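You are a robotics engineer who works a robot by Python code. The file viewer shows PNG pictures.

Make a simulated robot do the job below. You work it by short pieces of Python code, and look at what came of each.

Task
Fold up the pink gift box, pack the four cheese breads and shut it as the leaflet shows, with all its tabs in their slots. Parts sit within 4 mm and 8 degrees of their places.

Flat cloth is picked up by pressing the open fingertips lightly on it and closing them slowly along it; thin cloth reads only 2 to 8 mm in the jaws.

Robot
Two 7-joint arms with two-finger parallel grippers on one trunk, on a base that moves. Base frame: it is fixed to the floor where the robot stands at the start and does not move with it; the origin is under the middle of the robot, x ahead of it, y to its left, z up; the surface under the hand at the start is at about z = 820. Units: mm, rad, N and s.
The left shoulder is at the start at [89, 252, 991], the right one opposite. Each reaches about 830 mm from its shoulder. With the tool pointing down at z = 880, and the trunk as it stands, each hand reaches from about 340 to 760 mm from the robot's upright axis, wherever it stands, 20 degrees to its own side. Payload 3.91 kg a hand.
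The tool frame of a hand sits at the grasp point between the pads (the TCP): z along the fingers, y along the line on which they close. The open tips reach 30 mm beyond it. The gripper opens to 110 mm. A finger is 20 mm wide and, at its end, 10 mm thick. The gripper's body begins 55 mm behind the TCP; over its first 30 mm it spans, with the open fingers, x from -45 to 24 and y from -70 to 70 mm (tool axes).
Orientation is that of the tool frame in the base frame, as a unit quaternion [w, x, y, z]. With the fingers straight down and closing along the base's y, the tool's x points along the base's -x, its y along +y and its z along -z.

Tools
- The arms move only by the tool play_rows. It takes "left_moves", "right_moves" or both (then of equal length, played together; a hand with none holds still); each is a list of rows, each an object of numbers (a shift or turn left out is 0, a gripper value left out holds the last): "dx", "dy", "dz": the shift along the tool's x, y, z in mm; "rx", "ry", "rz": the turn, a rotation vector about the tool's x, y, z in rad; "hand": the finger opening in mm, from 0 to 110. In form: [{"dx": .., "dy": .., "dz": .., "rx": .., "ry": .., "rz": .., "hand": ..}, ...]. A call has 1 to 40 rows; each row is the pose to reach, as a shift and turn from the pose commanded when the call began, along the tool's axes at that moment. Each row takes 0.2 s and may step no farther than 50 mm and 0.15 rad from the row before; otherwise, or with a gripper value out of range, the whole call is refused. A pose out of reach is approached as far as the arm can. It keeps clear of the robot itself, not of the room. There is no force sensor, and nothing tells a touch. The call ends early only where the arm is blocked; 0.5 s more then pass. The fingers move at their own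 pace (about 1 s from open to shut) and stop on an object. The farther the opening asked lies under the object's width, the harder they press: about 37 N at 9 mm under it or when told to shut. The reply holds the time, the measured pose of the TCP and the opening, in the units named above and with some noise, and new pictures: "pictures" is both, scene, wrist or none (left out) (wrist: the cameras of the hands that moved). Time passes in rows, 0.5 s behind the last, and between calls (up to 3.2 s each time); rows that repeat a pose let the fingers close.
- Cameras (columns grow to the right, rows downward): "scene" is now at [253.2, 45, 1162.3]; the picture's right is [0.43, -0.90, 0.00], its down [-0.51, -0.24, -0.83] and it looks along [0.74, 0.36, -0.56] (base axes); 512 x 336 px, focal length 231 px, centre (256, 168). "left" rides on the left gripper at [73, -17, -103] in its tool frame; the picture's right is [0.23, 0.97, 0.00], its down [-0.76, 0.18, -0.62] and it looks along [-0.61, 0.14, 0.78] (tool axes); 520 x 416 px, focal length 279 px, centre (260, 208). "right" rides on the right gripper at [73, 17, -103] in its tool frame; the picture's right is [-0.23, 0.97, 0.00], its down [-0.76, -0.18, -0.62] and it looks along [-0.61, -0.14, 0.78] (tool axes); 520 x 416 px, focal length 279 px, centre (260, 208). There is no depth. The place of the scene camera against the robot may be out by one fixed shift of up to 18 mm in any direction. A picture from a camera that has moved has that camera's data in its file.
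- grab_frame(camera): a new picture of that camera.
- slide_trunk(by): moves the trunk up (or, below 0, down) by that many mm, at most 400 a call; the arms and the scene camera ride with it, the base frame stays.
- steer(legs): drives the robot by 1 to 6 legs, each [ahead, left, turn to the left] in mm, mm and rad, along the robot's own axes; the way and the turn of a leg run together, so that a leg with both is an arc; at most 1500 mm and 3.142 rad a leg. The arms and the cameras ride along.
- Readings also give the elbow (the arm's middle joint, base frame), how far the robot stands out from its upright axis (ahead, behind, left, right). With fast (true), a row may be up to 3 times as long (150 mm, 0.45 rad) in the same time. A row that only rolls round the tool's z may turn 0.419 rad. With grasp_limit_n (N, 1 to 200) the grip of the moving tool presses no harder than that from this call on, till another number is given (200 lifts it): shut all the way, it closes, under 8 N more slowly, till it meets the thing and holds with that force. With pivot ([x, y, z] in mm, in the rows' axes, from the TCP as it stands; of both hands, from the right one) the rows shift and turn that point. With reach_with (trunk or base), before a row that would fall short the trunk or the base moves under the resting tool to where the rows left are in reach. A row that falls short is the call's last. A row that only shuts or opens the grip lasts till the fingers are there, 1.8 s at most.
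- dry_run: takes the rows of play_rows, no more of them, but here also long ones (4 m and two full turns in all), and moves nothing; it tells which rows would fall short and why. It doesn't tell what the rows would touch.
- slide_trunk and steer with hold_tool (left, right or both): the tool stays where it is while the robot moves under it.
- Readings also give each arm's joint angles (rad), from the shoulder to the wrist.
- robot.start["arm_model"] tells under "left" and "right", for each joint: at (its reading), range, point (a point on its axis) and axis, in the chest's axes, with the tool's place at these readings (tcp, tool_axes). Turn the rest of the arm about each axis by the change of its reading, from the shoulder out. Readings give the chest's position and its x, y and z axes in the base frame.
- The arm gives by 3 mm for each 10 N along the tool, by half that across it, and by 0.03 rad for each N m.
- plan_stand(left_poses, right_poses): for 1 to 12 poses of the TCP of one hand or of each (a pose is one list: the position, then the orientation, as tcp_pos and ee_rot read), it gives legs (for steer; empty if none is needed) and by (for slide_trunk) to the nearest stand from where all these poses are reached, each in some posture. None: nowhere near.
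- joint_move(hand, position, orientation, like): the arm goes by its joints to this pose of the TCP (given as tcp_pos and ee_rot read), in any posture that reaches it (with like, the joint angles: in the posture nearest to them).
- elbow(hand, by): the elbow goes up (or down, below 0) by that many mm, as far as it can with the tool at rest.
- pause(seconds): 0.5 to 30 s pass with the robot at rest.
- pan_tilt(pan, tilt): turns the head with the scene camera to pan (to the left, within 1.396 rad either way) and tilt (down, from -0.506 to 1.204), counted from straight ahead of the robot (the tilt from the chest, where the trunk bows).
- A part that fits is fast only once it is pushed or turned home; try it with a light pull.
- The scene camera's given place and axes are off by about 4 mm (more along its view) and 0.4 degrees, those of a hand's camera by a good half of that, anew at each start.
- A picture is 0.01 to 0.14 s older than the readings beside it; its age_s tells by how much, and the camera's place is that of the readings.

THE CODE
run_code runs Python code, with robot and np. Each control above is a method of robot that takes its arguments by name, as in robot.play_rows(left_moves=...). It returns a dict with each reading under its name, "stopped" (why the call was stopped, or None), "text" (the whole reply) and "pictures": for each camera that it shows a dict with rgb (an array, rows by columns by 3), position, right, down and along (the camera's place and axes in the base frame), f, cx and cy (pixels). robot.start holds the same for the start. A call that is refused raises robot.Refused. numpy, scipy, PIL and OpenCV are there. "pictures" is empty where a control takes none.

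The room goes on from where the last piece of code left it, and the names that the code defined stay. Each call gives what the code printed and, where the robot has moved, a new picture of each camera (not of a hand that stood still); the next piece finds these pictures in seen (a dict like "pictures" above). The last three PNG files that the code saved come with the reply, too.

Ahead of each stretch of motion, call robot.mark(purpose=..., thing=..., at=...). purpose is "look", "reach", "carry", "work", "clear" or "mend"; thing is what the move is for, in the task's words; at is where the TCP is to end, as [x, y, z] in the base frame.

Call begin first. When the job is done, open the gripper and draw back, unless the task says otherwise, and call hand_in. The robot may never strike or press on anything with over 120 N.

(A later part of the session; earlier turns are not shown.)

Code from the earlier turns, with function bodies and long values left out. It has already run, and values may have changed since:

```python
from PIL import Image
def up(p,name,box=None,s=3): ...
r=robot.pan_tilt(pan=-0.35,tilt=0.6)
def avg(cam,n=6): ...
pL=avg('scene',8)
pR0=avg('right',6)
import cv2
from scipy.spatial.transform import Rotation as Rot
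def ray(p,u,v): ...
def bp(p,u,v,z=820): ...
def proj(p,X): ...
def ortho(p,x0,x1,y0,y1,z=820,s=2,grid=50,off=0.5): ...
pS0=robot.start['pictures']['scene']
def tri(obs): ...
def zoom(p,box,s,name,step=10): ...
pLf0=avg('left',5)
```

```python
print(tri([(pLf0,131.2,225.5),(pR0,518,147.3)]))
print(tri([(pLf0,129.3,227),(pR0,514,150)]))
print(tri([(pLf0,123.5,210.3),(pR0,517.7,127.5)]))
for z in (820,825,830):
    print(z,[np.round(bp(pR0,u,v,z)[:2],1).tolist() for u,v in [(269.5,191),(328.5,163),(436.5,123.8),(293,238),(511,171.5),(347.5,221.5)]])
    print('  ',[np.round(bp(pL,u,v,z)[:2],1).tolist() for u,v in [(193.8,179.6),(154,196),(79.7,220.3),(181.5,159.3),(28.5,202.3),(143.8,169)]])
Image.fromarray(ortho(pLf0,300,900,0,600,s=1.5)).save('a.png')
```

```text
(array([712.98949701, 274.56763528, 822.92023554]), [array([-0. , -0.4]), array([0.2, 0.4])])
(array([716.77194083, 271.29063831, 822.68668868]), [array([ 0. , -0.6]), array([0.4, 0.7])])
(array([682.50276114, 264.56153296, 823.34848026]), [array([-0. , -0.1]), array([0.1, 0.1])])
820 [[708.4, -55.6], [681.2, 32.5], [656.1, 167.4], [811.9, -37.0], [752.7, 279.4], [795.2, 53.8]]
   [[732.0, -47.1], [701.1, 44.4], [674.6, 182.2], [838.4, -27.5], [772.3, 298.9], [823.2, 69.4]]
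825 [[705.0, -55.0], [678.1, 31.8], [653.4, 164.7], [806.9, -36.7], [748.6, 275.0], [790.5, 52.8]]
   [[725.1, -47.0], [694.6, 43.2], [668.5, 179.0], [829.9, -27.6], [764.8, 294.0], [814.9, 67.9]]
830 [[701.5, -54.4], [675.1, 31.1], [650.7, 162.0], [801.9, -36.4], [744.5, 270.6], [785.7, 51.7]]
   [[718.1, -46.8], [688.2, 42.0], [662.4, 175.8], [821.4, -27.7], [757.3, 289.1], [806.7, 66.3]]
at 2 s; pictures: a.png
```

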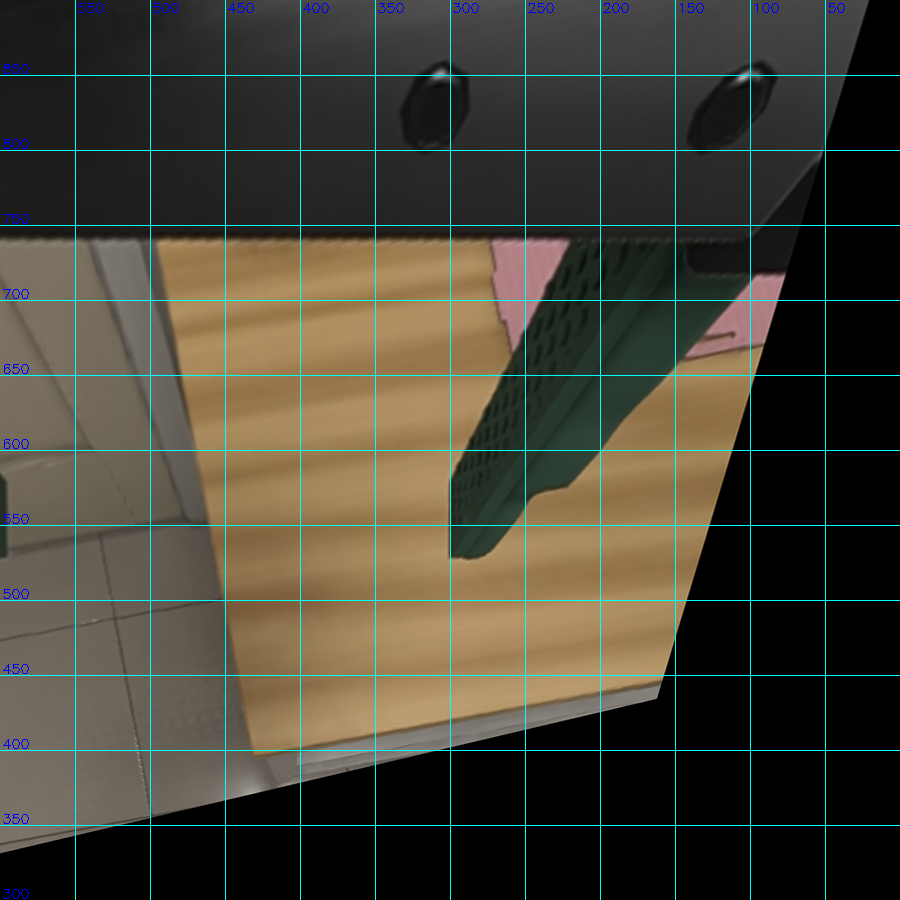

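```python
from scipy.optimize import least_squares
AM=robot.start['arm_model']
def fk_chest(h,q):
    m=AM[h]; R=np.eye(3); t=np.zeros(3); pts=[]
    for i in range(7):
        p=np.array(m['point'][i]); a=np.array(m['axis'][i]); a=a/np.linalg.norm(a)
        pts.append(R@p+t)
        Ri=Rot.from_rotvec(a*(q[i]-m['at'][i])).as_matrix()
        t=R@(p-Ri@p)+t; R=R@Ri
    return R@np.array(m['tcp'])+t, R@np.array(m['tool_axes']).T, np.array(pts)
def fk(h,q,cp,ca):
    p,R,pts=fk_chest(h,q); C=np.array(ca).T
    return C@p+cp, C@R, pts@C.T+cp
S=robot.start
for h in('left','right'):
    p,R,pts=fk(h,S[h+'_joint angles'],np.array(S['chest position']),S['chest axes']); print(p.round(1),R.round(2).tolist(),pts.round(0).tolist())
def ik(h,P,Rt,q0,cp,ca,w=0.5,qn=None):
    lo,hi=np.array(AM[h]['range']).T
    qn=q0 if qn is None else qn
    def f(q):
        p,R,_=fk(h,q,cp,ca)
        return np.r_[p-P,200*Rot.from_matrix(R@Rt.T).as_rotvec(),w*(q-qn)]
    s=least_squares(f,np.clip(q0,lo+0.03,hi-0.03),bounds=(lo+0.02,hi-0.02))
    return s.x,np.linalg.norm(s.fun[:6])
def Rz(a): return Rot.from_rotvec([0,0,a]).as_matrix()
def Rx(a): return Rot.from_rotvec([a,0,0]).as_matrix()
def Ry(a): return Rot.from_rotvec([0,a,0]).as_matrix()
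RDOWN=np.array([[-1,0,0],[0,1,0],[0,0,-1.]])
RFWD=np.array([[0,0,1],[0,-1,0],[1,0,0.]])  # z ahead, camera on top
cp0=np.array([72.7,0,1002.9]); ca0=S['chest axes']
rng=np.random.default_rng(0)
lo,hi=np.array(AM['right']['range']).T
for X in (434,500):
  print('X',X)
  for k in range(8):
    q,e=ik('right',np.array([X,-40,843.]),RFWD,lo+(hi-lo)*rng.random(7),cp0,ca0,w=0.05)
    if e<2: print(q.round(2),fk('right',q,cp0,ca0)[2][3].round(0))
```

```text
[ 438.8  427.4 1061. ] [[-1.0, -0.0, 0.0], [-0.0, 1.0, 0.0], [-0.0, 0.0, -1.0]] [[89.0, 183.0, 991.0], [89.0, 253.0, 991.0], [101.0, 338.0, 1042.0], [158.0, 526.0, 1170.0], [252.0, 511.0, 1207.0], [439.0, 427.0, 1251.0], [439.0, 427.0, 1196.0]]
[ 549.3  -31.9 1054.3] [[-1.0, 0.0, 0.0], [0.0, 1.0, -0.0], [-0.0, -0.0, -1.0]] [[89.0, -181.0, 991.0], [89.0, -251.0, 991.0], [182.0, -264.0, 1023.0], [401.0, -266.0, 1109.0], [466.0, -201.0, 1155.0], [549.0, -32.0, 1244.0], [549.0, -32.0, 1189.0]]
X 434
[ 1.37  0.32 -1.51  2.36  2.28  1.85  1.19] [ 309. -327.  751.]
[ 0.36 -0.18 -0.79  2.35 -1.12 -0.81 -2.61] [  22. -172.  674.]
X 500
[ 0.43 -0.38 -0.57  2.22  2.24  0.64  0.3 ] [  52. -113.  689.]
at 2 s; pictures: none, as the robot has not moved
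```

```python
def Rfw(roll,pitch=0,yaw=0): # roll>0: camera goes to the right (clockwise seen from the robot); pitch>0: points down
    return Rz(yaw)@Ry(pitch)@Rx(roll)@RFWD
print(Rfw(np.pi/2).round(2))
def sols(h,P,R,cp=cp0,ca=ca0,n=25):
    out=[]
    for k in range(n):
        q,e=ik(h,np.array(P,float),R,lo+(hi-lo)*rng.random(7),cp,ca,w=0.5,qn=(lo+hi)/2)
        if e<2 and not any(np.linalg.norm(q-o)<0.5 for o in out): out.append(q)
    return out
for X in (434,480,530,580):
  for Y in (-170,-60,40):
    ss=sols('right',[X,Y,843],Rfw(0),n=14)
    print(X,Y,[(q.round(2).tolist(),fk('right',q,cp0,ca0)[2][3].round(0).tolist()) for q in ss])
```

```text
[[ 0.  0.  1.]
 [-1. -0.  0.]
 [ 0. -1.  0.]]
434 -170 []
434 -60 [([0.39, -0.1, -0.77, 2.4, 2.08, 0.86, 0.55], [32.0, -198.0, 666.0]), ([0.81, 0.23, -1.06, 2.4, -1.03, -1.35, -2.28], [163.0, -302.0, 669.0])]
434 40 [([0.31, -0.38, -0.89, 2.13, 1.76, 0.74, 0.65], [13.0, -107.0, 700.0]), ([0.82, -0.07, -1.15, 2.13, -1.19, -1.34, -2.29], [162.0, -201.0, 669.0])]
480 -170 [([0.58, 0.3, -0.52, 2.49, 2.48, 0.97, 0.68], [98.0, -336.0, 668.0]), ([-0.83, 2.55, 0.8, 2.49, -0.35, -1.95, -1.05], [377.0, -421.0, 1000.0]), ([0.33, -0.38, -0.19, 2.49, -0.12, -0.64, 2.82], [27.0, -123.0, 689.0]), ([0.94, 0.67, -0.92, 2.49, -0.72, -1.31, -2.02], [190.0, -441.0, 735.0])]
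480 -60 [([0.53, -0.12, -0.68, 2.31, 2.2, 0.87, 0.53], [78.0, -193.0, 662.0]), ([1.0, 0.28, -1.07, 2.31, -0.89, -1.41, -2.17], [221.0, -320.0, 692.0]), ([2.66, -0.19, -2.5, 2.31, -2.69, 1.99, 2.79], [390.0, -172.0, 1113.0])]
480 40 [([1.02, -0.02, -1.15, 2.05, -1.03, -1.41, -2.19], [226.0, -219.0, 688.0]), ([0.49, -0.38, -0.8, 2.05, 1.88, 0.79, 0.64], [66.0, -108.0, 690.0]), ([2.54, -0.29, -2.28, 2.05, 0.49, -1.99, -0.6], [390.0, -135.0, 1076.0])]
530 -170 [([0.51, -0.38, -0.12, 2.35, -0.12, -0.67, 2.84], [81.0, -125.0, 682.0]), ([-0.77, 2.55, 0.8, 2.35, -0.28, -1.78, -0.99], [376.0, -421.0, 1019.0]), ([1.09, 0.68, -0.93, 2.35, -0.62, -1.27, -1.95], [226.0, -442.0, 753.0]), ([0.71, 0.27, -0.48, 2.35, 2.57, 0.94, 0.67], [139.0, -327.0, 669.0])]
530 -60 [([0.66, -0.14, -0.6, 2.18, 2.29, 0.85, 0.52], [123.0, -188.0, 665.0]), ([2.61, -0.05, -2.48, 2.18, -2.84, 1.87, 2.63], [402.0, -216.0, 1102.0]), ([1.16, 0.32, -1.07, 2.18, -0.77, -1.39, -2.07], [265.0, -332.0, 718.0])]
530 40 [([0.65, -0.38, -0.71, 1.94, 1.98, 0.8, 0.65], [118.0, -110.0, 690.0]), ([1.19, 0.03, -1.15, 1.94, -0.89, -1.43, -2.08], [277.0, -234.0, 715.0])]
580 -170 [([1.21, 0.66, -0.95, 2.2, -0.55, -1.2, -1.9], [255.0, -437.0, 768.0]), ([0.82, 0.24, -0.44, 2.2, 2.63, 0.89, 0.66], [177.0, -318.0, 675.0]), ([-0.76, 2.55, 0.83, 2.2, -0.24, -1.62, -0.97], [376.0, -420.0, 1023.0]), ([0.67, -0.38, -0.06, 2.2, -0.12, -0.66, 2.85], [129.0, -126.0, 684.0])]
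580 -60 [([1.28, 0.33, -1.08, 2.04, -0.68, -1.33, -1.99], [295.0, -336.0, 742.0]), ([0.78, -0.17, -0.52, 2.04, 2.36, 0.81, 0.52], [163.0, -182.0, 673.0])]
580 40 [([0.8, -0.38, -0.63, 1.8, 2.05, 0.79, 0.68], [164.0, -112.0, 697.0]), ([1.32, 0.05, -1.15, 1.8, -0.78, -1.38, -1.99], [310.0, -240.0, 741.0])]
at 2 s; pictures: none, as the robot has not moved
```

```python
from scipy.spatial.transform import Slerp
TH=np.radians(10.5); RT=Rz(TH)
def T2B(u,v,z): return RT@np.array([u,v,z],float)
def B2T(P): return (RT.T@np.asarray(P,float).T).T
def q2R(q): return Rot.from_quat([q[1],q[2],q[3],q[0]]).as_matrix()
def R2q(R):
    q=Rot.from_matrix(R).as_quat(); return [float(q[3]),float(q[0]),float(q[1]),float(q[2])]
CMD={}; LAST={'r':r}
def sync(r,hands=('left','right')):
    for h in hands:
        g=CMD[h][2] if h in CMD else 110
        CMD[h]=[np.array(r[h+'_tcp_pos'],float),q2R(r[h+'_ee_rot']),g]
sync(robot.start)
CMD['left'][1]=RDOWN.copy(); CMD['right'][1]=RDOWN.copy()
def ease(s): return 0.5*(s*s*(3-2*s))+0.5*s
def seg(a,b,n=None,v=40,w=0.12,e=True):
    d=np.linalg.norm(b[0]-a[0]); rv=Rot.from_matrix(a[1].T@b[1]).as_rotvec(); an=np.linalg.norm(rv)
    if n is None: n=max(1,int(np.ceil(max(d/v,an/w)*(1.25 if e else 1))))
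    out=[]
    for i in range(1,n+1):
        s=ease(i/n) if e else i/n
        out.append([a[0]+(b[0]-a[0])*s,a[1]@Rot.from_rotvec(rv*s).as_matrix(),a[2]+(b[2]-a[2])*s])
    return out
def spline(wps,n=None,v=40,w=0.12):
    # smooth path through waypoints [P,R,g]
    from scipy.interpolate import PchipInterpolator as PC
    L=[0]
    for a,b in zip(wps[:-1],wps[1:]):
        L.append(L[-1]+max(np.linalg.norm(b[0]-a[0])/v,np.linalg.norm(Rot.from_matrix(a[1].T@b[1]).as_rotvec())/w,abs(b[2]-a[2])/25,0.2))
    L=np.array(L)
    if n is None: n=int(np.ceil(L[-1]*1.3))
    P=PC(L,np.array([x[0] for x in wps])); G=PC(L,[x[2] for x in wps]); sl=Slerp(L,Rot.from_matrix([x[1] for x in wps]))
    ts=[min(L[-1],L[-1]*ease(i/n)) for i in range(1,n+1)]
    return [[P(t),sl(t).as_matrix(),float(G(t))] for t in ts]
def rows(h,path,base=None):
    P0,R0,g0=base or CMD[h]; out=[]
    for P,R,g in path:
        d=R0.T@(P-P0); rv=Rot.from_matrix(R0.T@R).as_rotvec()
        o=dict(dx=float(d[0]),dy=float(d[1]),dz=float(d[2]),rx=float(rv[0]),ry=float(rv[1]),rz=float(rv[2]),hand=float(np.clip(g,0,110)))
        out.append(o)
    return out
def pad(L,Rr):
    if L and Rr:
        n=max(len(L),len(Rr)); L=L+[L[-1]]*(n-len(L)); Rr=Rr+[Rr[-1]]*(n-len(Rr))
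    return L,Rr
def status(r):
    LAST['r']=r
    print('t',r['t'],'stopped',r['stopped'])
    for h in('left','right'):
        P=np.array(r[h+'_tcp_pos']); e=Rot.from_matrix(q2R(r[h+'_ee_rot'])@CMD[h][1].T).as_rotvec()
        print(' ',h,'T',B2T(P).round(1),'err',B2T(P-CMD[h][0]).round(1),B2T(e).round(3),'open',r[h+'_opening'],'q',np.round(r[h+'_joint angles'],2).tolist())
def play(L=None,R=None,**kw):
    L,R=pad(L,R); a={}
    if L: a['left_moves']=rows('left',L)
    if R: a['right_moves']=rows('right',R)
    r=robot.play_rows(**a,**kw)
    if L: CMD['left']=[L[-1][0].copy(),L[-1][1].copy(),L[-1][2]]
    if R: CMD['right']=[R[-1][0].copy(),R[-1][1].copy(),R[-1][2]]
    status(r)
    extra=[l for l in r['text'].split('\n') if not any(l.startswith(k) for k in('t:','left_','right_','trunk','robot x','stands','chest','head'))]
    if extra: print(extra)
    return r
def dry(L=None,R=None):
    L,R=pad(L,R); a={}
    if L: a['left_moves']=rows('left',L)
    if R: a['right_moves']=rows('right',R)
    r=robot.dry_run(**a); print(r['text'][:900]); return r
def Rdn(pitch=0,lean=0,yaw=0): # table frame: pitch>0 fingers point ahead; lean>0 fingers point to the left
    return RT@Rz(yaw)@Rx(lean)@Ry(-pitch)@RDOWN
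def tipP(tip,R): return np.asarray(tip,float)-30*R[:,2]
Rdrag=Rdn(np.radians(15))
via=[T2B(650,-15,965),Rdrag,70]
press=[tipP(T2B(748,-23,823+2.6),Rdrag),Rdrag,70]
endp=[tipP(T2B(510,40,823+2.6),Rdrag),Rdrag,70]
p1=seg(CMD['left'],via)
dry(L=p1+seg(via,press)+seg(press,endp))
```

```text
left hand would fall short: row 10, 11, 12, 13, 14, 15, 16, 17, 18, 19, 20, 21, 22, 23, 24 (row 10: joint 2 at its end (1 is at the shoulder); short by 28.0 mm and 0.017 rad; another posture of the arm reaches the last pose; with reach_with the robot looks for a place from which the rows are in reach)
at 2 s; pictures: scene
```

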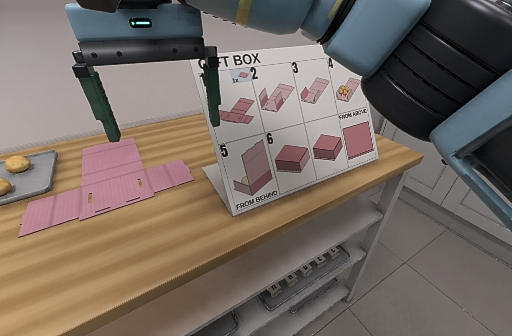

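```python
cpS=np.array(S['chest position'])
def show(h,P,R,cp=cpS,n=30):
    for q in sols(h,P,R,cp=cp,n=n): print('   ',q.round(2).tolist(),fk(h,q,cp,ca0)[2][3].round(0).tolist())
for nm,w in(('via',via),('press',press),('end',endp)):
    print(nm,w[0].round(0)); show('left',w[0],w[1])
print('fold R'); show('left',np.array([580,-130,880.]),RDOWN,cp=cp0)
print('fold L'); show('left',np.array([580,40,880.]),RDOWN,cp=cp0)
```

```text
via [642. 104. 965.]
    [2.46, 0.31, -1.49, 1.26, -1.62, 1.68, -2.02] [404.0, 327.0, 1076.0]
    [2.17, 0.22, -0.99, 1.27, 1.08, -1.99, 1.04] [420.0, 300.0, 997.0]
press [732. 112. 855.]
    [2.31, 0.13, -1.64, 0.78, -1.65, 1.43, -2.3] [421.0, 265.0, 1024.0]
    [1.92, -0.38, 0.31, 0.78, 2.62, 1.76, -2.91] [397.0, 138.0, 930.0]
    [1.91, -0.18, -0.2, 0.78, 0.03, -1.81, 0.45] [409.0, 186.0, 924.0]
end [487. 131. 855.]
    [-0.55, 2.55, 1.28, 2.08, 1.56, -1.38, 1.65] [362.0, 416.0, 1093.0]
    [1.91, 0.54, -1.08, 2.08, 1.22, -1.99, 1.54] [380.0, 400.0, 917.0]
    [2.16, 0.61, -1.37, 2.08, -1.78, 1.76, -1.54] [378.0, 420.0, 984.0]
    [-0.55, 2.55, 1.29, 2.08, -1.59, 1.38, -1.49] [362.0, 416.0, 1093.0]
fold R
    [2.36, -0.35, -1.57, 0.63, -1.44, 1.66, -2.15] [387.0, 109.0, 1039.0]
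    [2.21, -0.38, -1.16, 0.63, 1.24, -1.81, 0.97] [387.0, 103.0, 1006.0]
fold L
    [2.05, 0.15, -1.07, 1.33, 1.29, -1.99, 1.08] [420.0, 277.0, 953.0]
    [2.3, 0.23, -1.47, 1.33, -1.51, 1.71, -2.03] [418.0, 299.0, 1025.0]
at 2 s; pictures: none, as the robot has not moved
```

```python
qa=np.array(S['left_joint angles'])
qb,e=ik('left',via[0],via[1],np.array([2.46,0.31,-1.49,1.26,1.52,-1.68,1.12]),cpS,ca0); print(qb.round(2),e)
for s in np.linspace(0,1,9):
    p,R,pts=fk('left',qa+(qb-qa)*s,cpS,ca0); print(p.round(0),R[:,2].round(2),pts[3].round(0))
```

```text
[ 2.46  0.31 -1.49  1.27  1.52 -1.68  1.13] 2.243228457353098e-05
[ 439.  427. 1061.] [ 0.  0. -1.] [ 158.  526. 1170.]
[ 421.  511. 1029.] [ 0.09 -0.15 -0.98] [ 115.  564. 1109.]
[422. 548. 966.] [ 0.14 -0.31 -0.94] [ 108.  584. 1035.]
[455. 532. 901.] [ 0.15 -0.45 -0.88] [138. 583. 966.]
[510. 469. 858.] [ 0.1  -0.53 -0.84] [198. 561. 922.]
[567. 376. 849.] [ 0.03 -0.53 -0.85] [272. 521. 913.]
[609. 272. 871.] [-0.   -0.43 -0.9 ] [341. 466. 941.]
[632. 177. 912.] [ 0.06 -0.22 -0.97] [ 389.  400. 1001.]
[642. 104. 965.] [ 0.25  0.05 -0.97] [ 403.  327. 1076.]
at 2 s; pictures: none, as the robot has not moved
```

```python
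robot.mark(purpose="reach",thing="pink gift box blank",at=[float(x) for x in press[0]])
r=robot.pan_tilt(pan=0.18,tilt=0.8)
pS1=avg('scene',4)
try:
    r=robot.joint_move(hand='left',position=[float(x) for x in via[0]],orientation=R2q(via[1]),like=[float(x) for x in qb])
    CMD['left']=[via[0].copy(),via[1].copy(),110]
    status(r); print(r['text'])
except robot.Refused as e: print('refused',e)
```

```text
t 8.2 stopped None
  left T [649.1 -15.1 965.1] err [-0.9 -0.1  0.1] [-0.002  0.     0.   ] open 110.1 q [2.41, 0.31, -1.42, 1.28, 1.46, -1.72, 1.13]
  right T [ 535.2 -130.4 1054.5] err [ 0.1  0.2 -0.1] [0.    0.    0.002] open 109.8 q [2.53, 0.13, -1.26, 1.16, -1.39, 2.01, -2.02]
t: 8.2
left_tcp_pos: [641.0, 103.4, 965.1]
left_ee_rot: [0.13, -0.091, 0.987, 0.011]
left_opening: 110.1
left_joint angles: [2.412, 0.314, -1.422, 1.276, 1.461, -1.723, 1.127]
left_elbow: [404.9, 328.2, 1064.0]
right_tcp_pos: [550.0, -30.7, 1054.5]
right_ee_rot: [0.0, -0.001, 1.0, 0.0]
right_opening: 109.8
right_joint angles: [2.529, 0.131, -1.265, 1.157, -1.391, 2.009, -2.025]
right_elbow: [401.4, -266.0, 1111.0]
trunk travel left (down, up): [-250.0, 264.0]
robot x, y, heading: [0.8, 1.4, 0.002]
stands out: [672.0, 321.0, 400.0, 343.0]
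chest position: [73.1, -0.4, 1003.9]
chest axes: [[0.8077, 0.0, -0.5896], [0.0, 1.0, -0.0001], [0.5896, 0.0001, 0.8077]]
head pan, tilt: [0.178, 0.801]
at 8 s; pictures: scene, left
```

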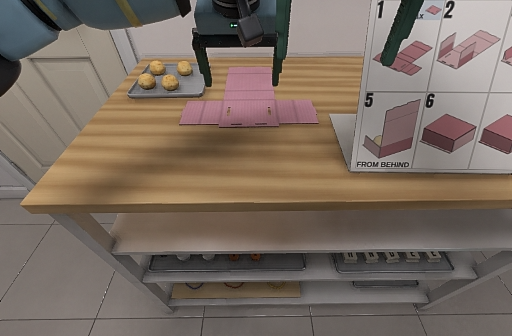

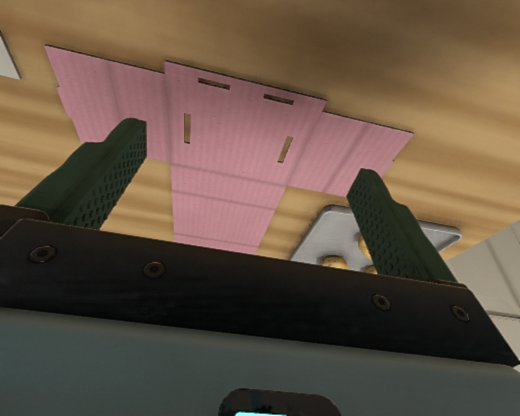

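```python
pL1=avg('left',6)
def orthoT(p,u0,u1,v0,v1,z=823,s=4,grid=20,off=0.5,lines=False):
    us=u1-(np.arange(int((u1-u0)*s))+0.5)/s; vs=v1-(np.arange(int((v1-v0)*s))+0.5)/s
    U,V=np.meshgrid(us,vs,indexing='ij')
    X=np.stack([U,V,np.full_like(U,z)],-1)@RT.T
    uv=proj(p,X).astype('float32')-off
    im=cv2.remap(np.asarray(p['rgb']).astype('float32'),uv[...,0],uv[...,1],cv2.INTER_CUBIC)
    im=np.clip(im,0,255).astype('uint8').copy()
    if grid:
        for x in range(int(np.ceil(u0/grid)*grid),int(u1),grid):
            r=int((u1-x)*s); cv2.line(im,(0,r),(im.shape[1] if lines else 10,r),(0,255,255),1); cv2.putText(im,str(x),(12,r+4),0,0.45,(0,0,255),1)
            for y in range(int(np.ceil(v0/grid)*grid),int(v1),grid):
                cv2.circle(im,(int((v1-y)*s),r),1,(0,255,255),-1)
        for y in range(int(np.ceil(v0/grid)*grid),int(v1),grid):
            c=int((v1-y)*s); cv2.line(im,(c,0),(c,im.shape[0] if lines else 10),(0,255,255),1); cv2.putText(im,str(y),(c-12,24),0,0.45,(0,0,255),1)
    return im
Image.fromarray(orthoT(pL1,650,880,-220,160,s=5)).save('a.png')
Image.fromarray(orthoT(pR0,650,880,-220,160,s=5)).save('b.png')
Image.fromarray(orthoT(pS1,440,1100,-260,400,s=2,grid=50)).save('c.png')
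```

```text
at 8 s; pictures: a.png, b.png, c.png
```

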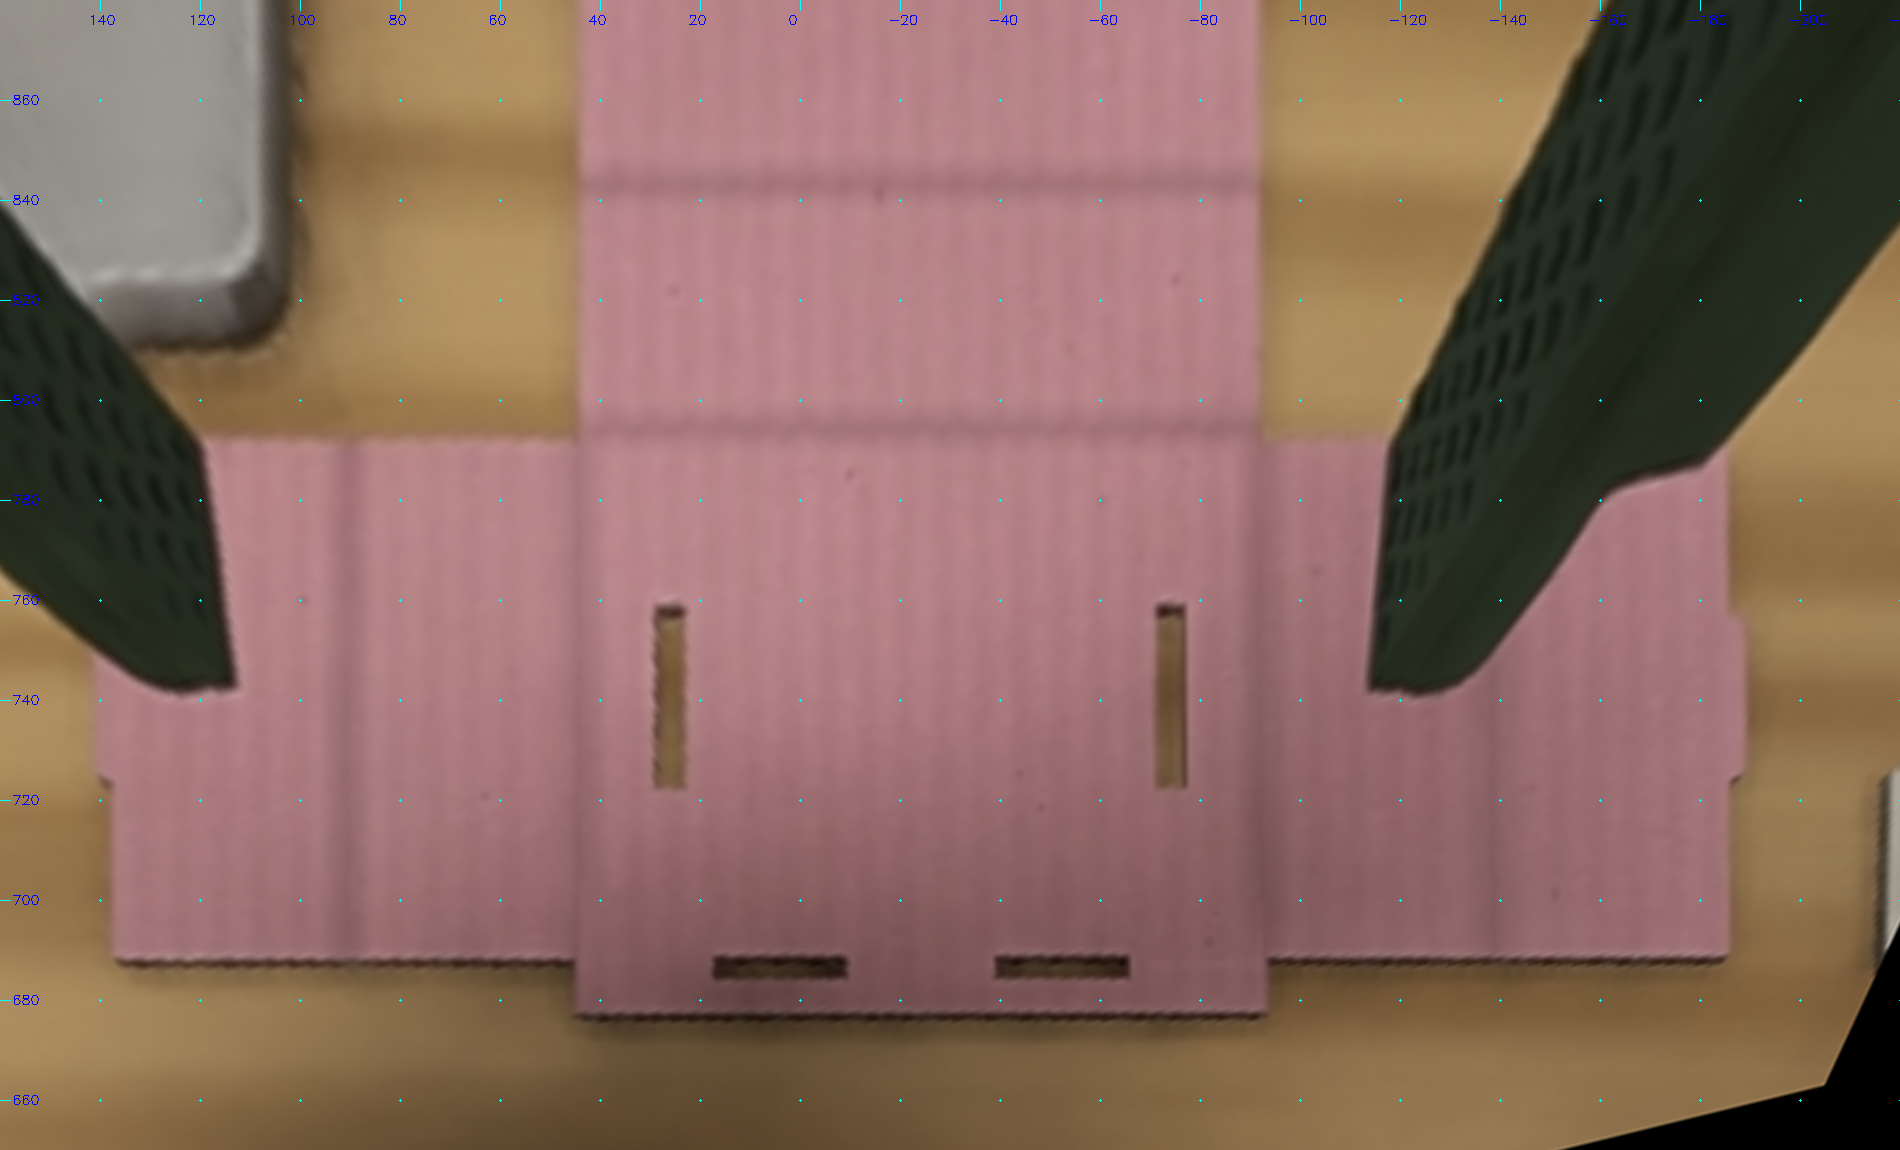

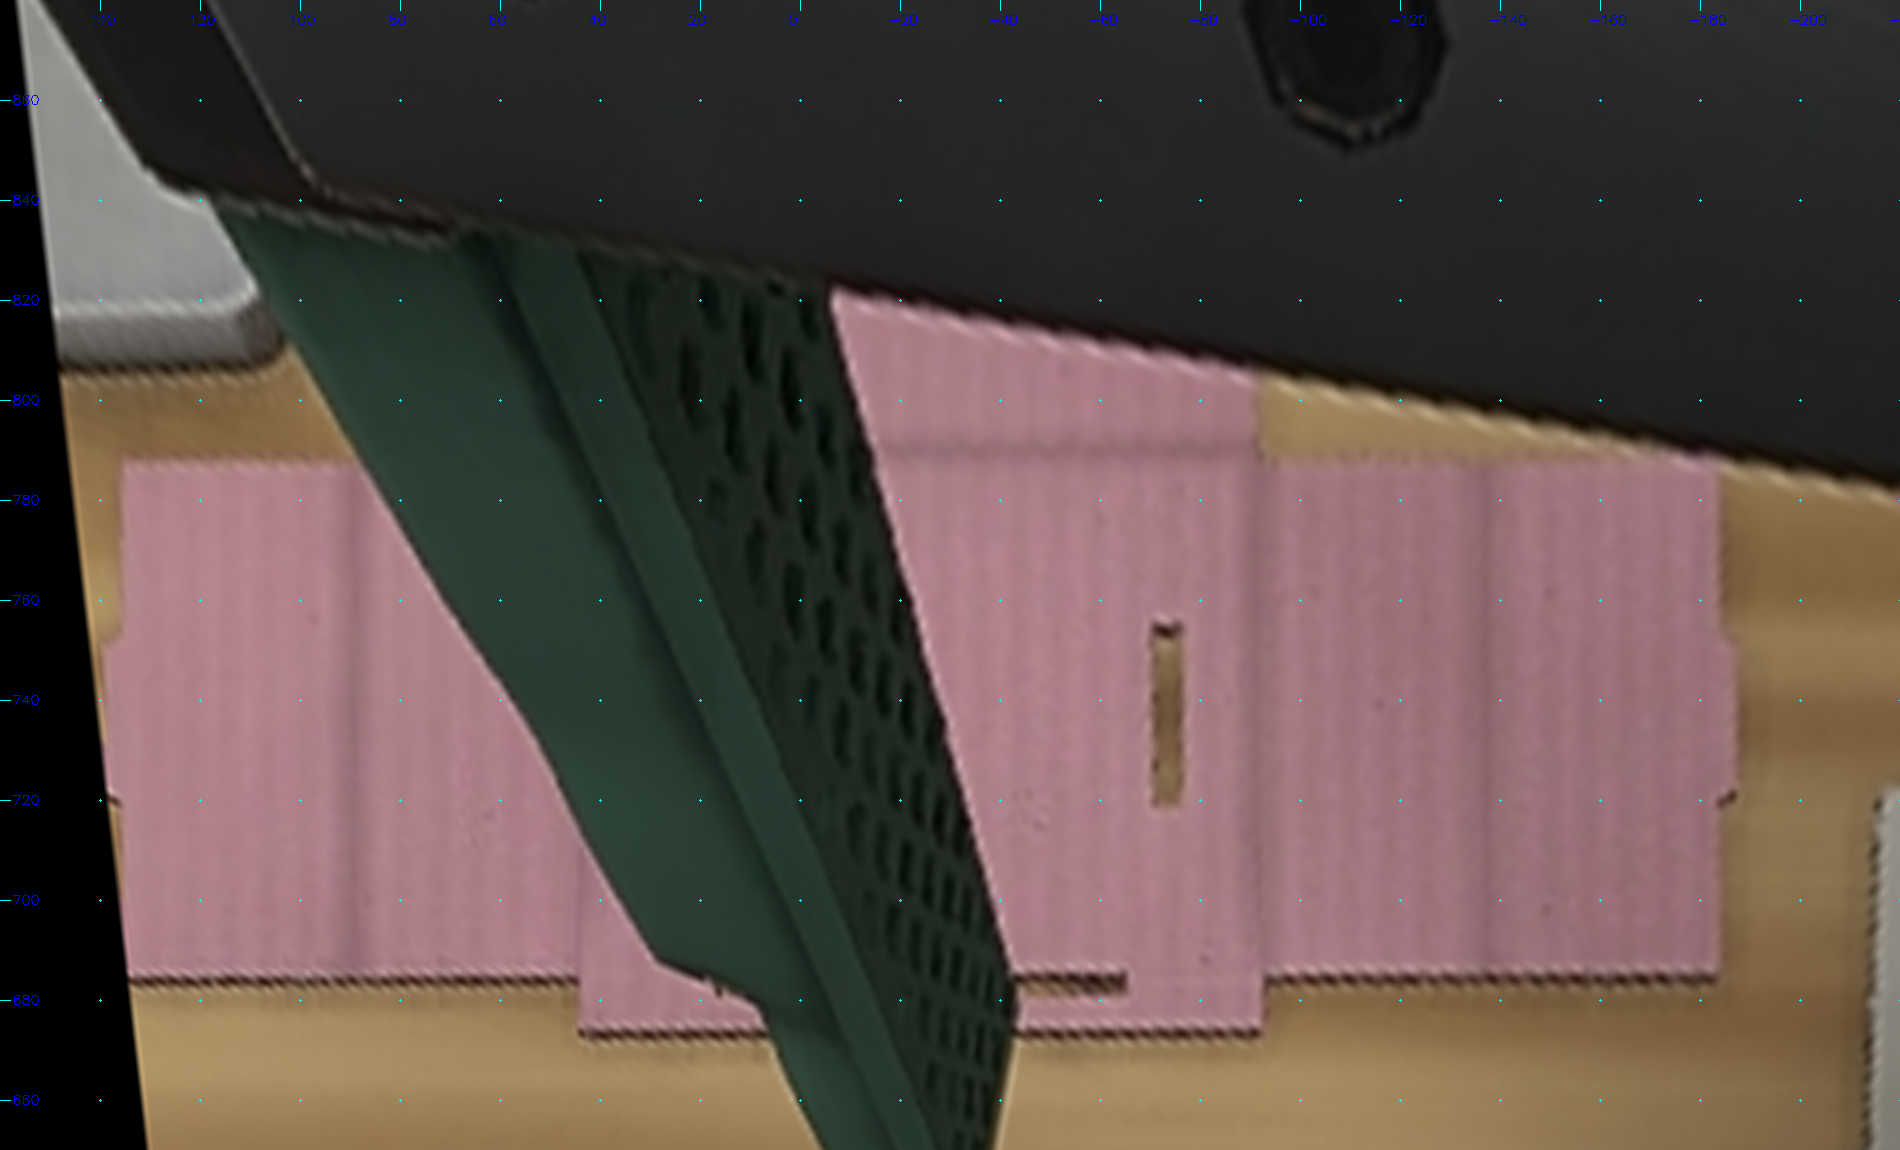

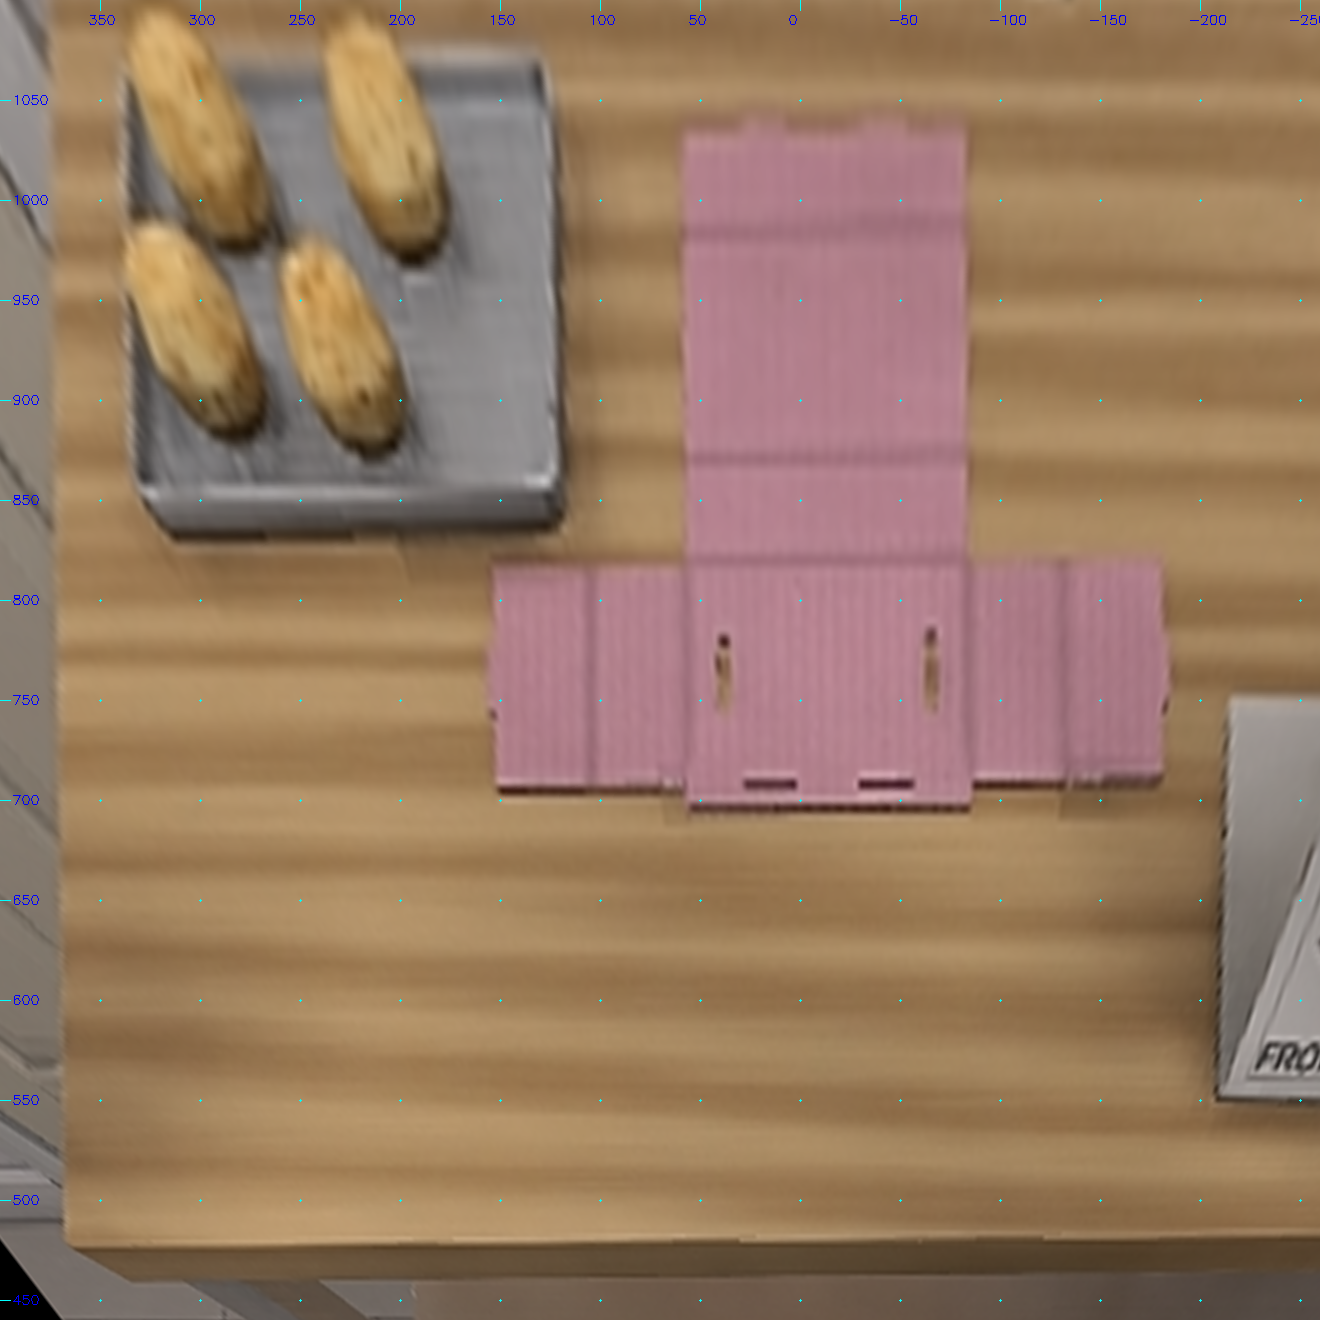

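```python
press=[tipP(T2B(750,-24,823+2.6-1.5),Rdrag),Rdrag,66]
above=[press[0]+[0,0,14],Rdrag,66]
path=spline([CMD['left'],above],v=35)+seg(above,press,n=3)
r=play(L=path)
```

```text
t 10.3 stopped None
  left T [742.1 -23.5 853.3] err [-0.1  0.5  0.2] [ 0.002 -0.     0.001] open 66.0 q [2.24, 0.12, -1.47, 0.76, 1.32, -1.49, 0.82]
  right T [ 535.1 -130.5 1054.6] err [0.  0.1 0. ] [0.    0.    0.002] open 109.8 q [2.53, 0.13, -1.26, 1.16, -1.39, 2.01, -2.02]
["left joints allow a turn about the tool's z of: [3.84, -2.094]"]
at 10 s; pictures: scene, left
```

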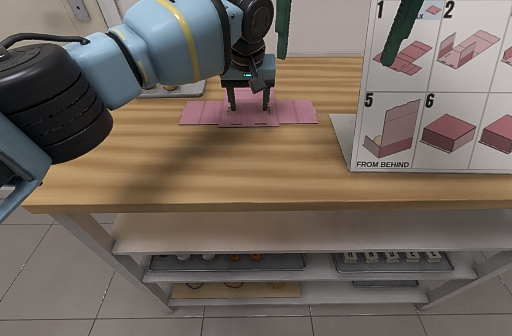

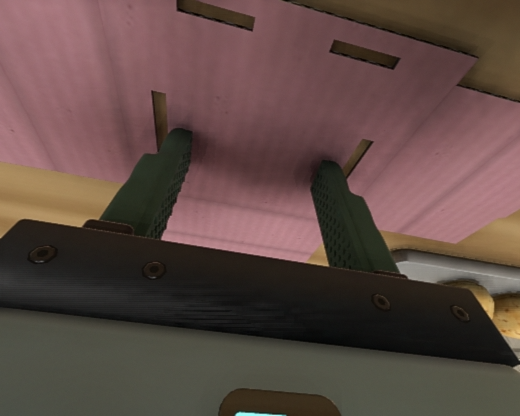

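```python
pL2=avg('left',6)
Image.fromarray(orthoT(pL2,660,880,-160,110,s=5)).save('a.png')
zoom(pL2,(130,80,400,220),6,'b.png')
print([robot.grab_frame(camera='left')['left_tcp_pos'] for _ in range(3)])
```

```text
Traceback (most recent call last):
  File "code15", line 5, in <module>
    print([robot.grab_frame(camera='left')['left_tcp_pos'] for _ in range(3)])
           ~~~~~~~~~~~~~~~~~~~~~~~~~~~~~~~^^^^^^^^^^^^^^^^
KeyError: 'left_tcp_pos'
at 10 s; pictures: a.png, b.png
```

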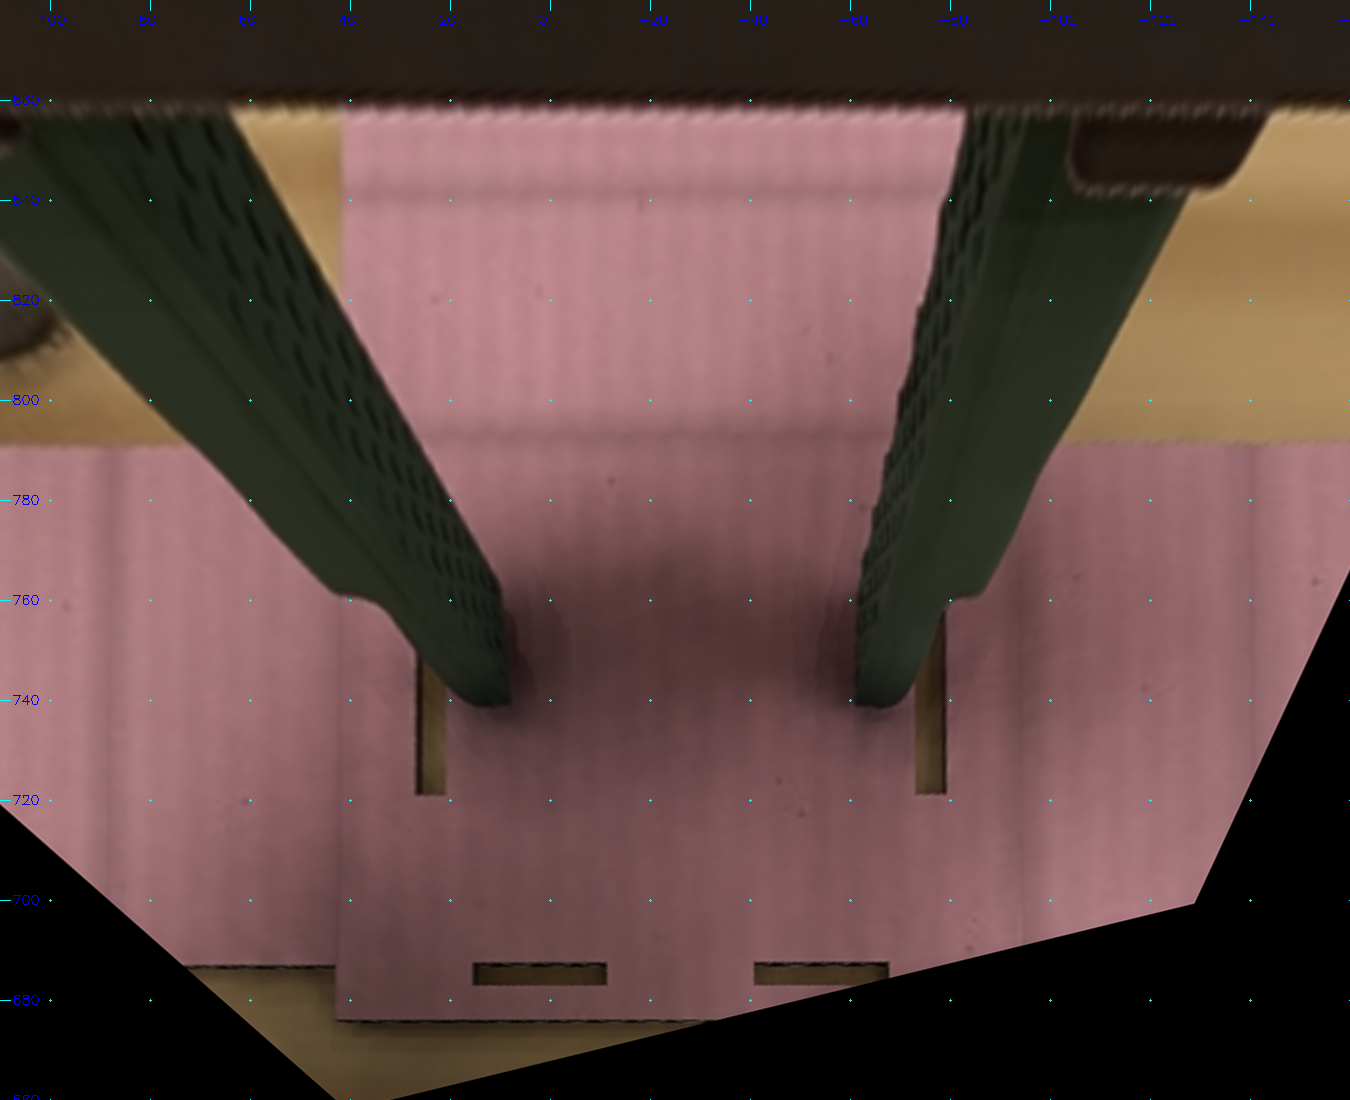

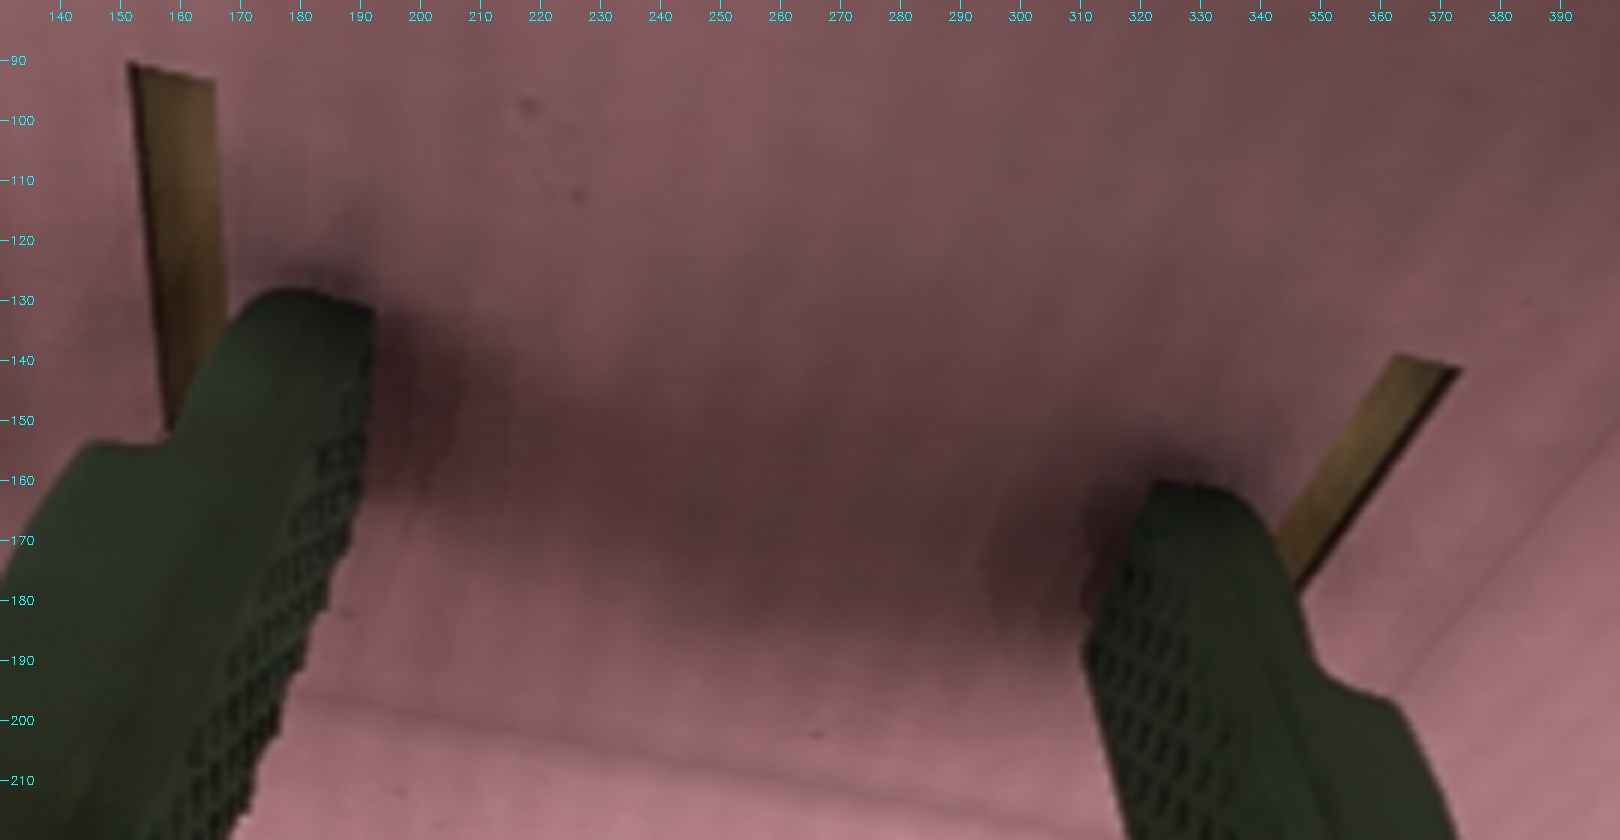

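```python
def zooms(items,name,half=14,s=12):
    ims=[]
    for p,u,v in items:
        u0,v0=int(u)-half,int(v)-half
        a=np.asarray(p['rgb']).astype('float32')
        a=cv2.copyMakeBorder(a,half*2,half*2,half*2,half*2,cv2.BORDER_REPLICATE)[v0+2*half:v0+4*half,u0+2*half:u0+4*half]
        a=(a-a.min())/(a.max()-a.min()); a=(a**0.7*255)
        im=cv2.resize(a,None,fx=s,fy=s,interpolation=cv2.INTER_CUBIC).clip(0,255).astype('uint8')
        c=(int((u-u0)*s),int((v-v0)*s)); cv2.circle(im,c,3,(255,0,0),-1); cv2.putText(im,'%.1f,%.1f'%(u,v),(4,14),0,0.5,(0,255,255),1)
        ims.append(im)
    while len(ims)%4: ims.append(np.zeros_like(ims[0]))
    Image.fromarray(np.vstack([np.hstack(ims[i:i+4]) for i in range(0,len(ims),4)])).save(name)
FL=[(pL1,146.5,122),(pL1,146.5,158),(pL1,360,168),(pL1,347,197),(pL2,192.7,131.5),(pL2,190.5,163),(pL2,322.5,160),(pL2,310.5,189)]
FR=[(pR0,153,166),(pR0,168,192.5),(pR0,366,118.5),(pR0,365.7,154.5)]
zooms(FL+FR,'a.png')
```

```text
at 10 s; pictures: a.png
```

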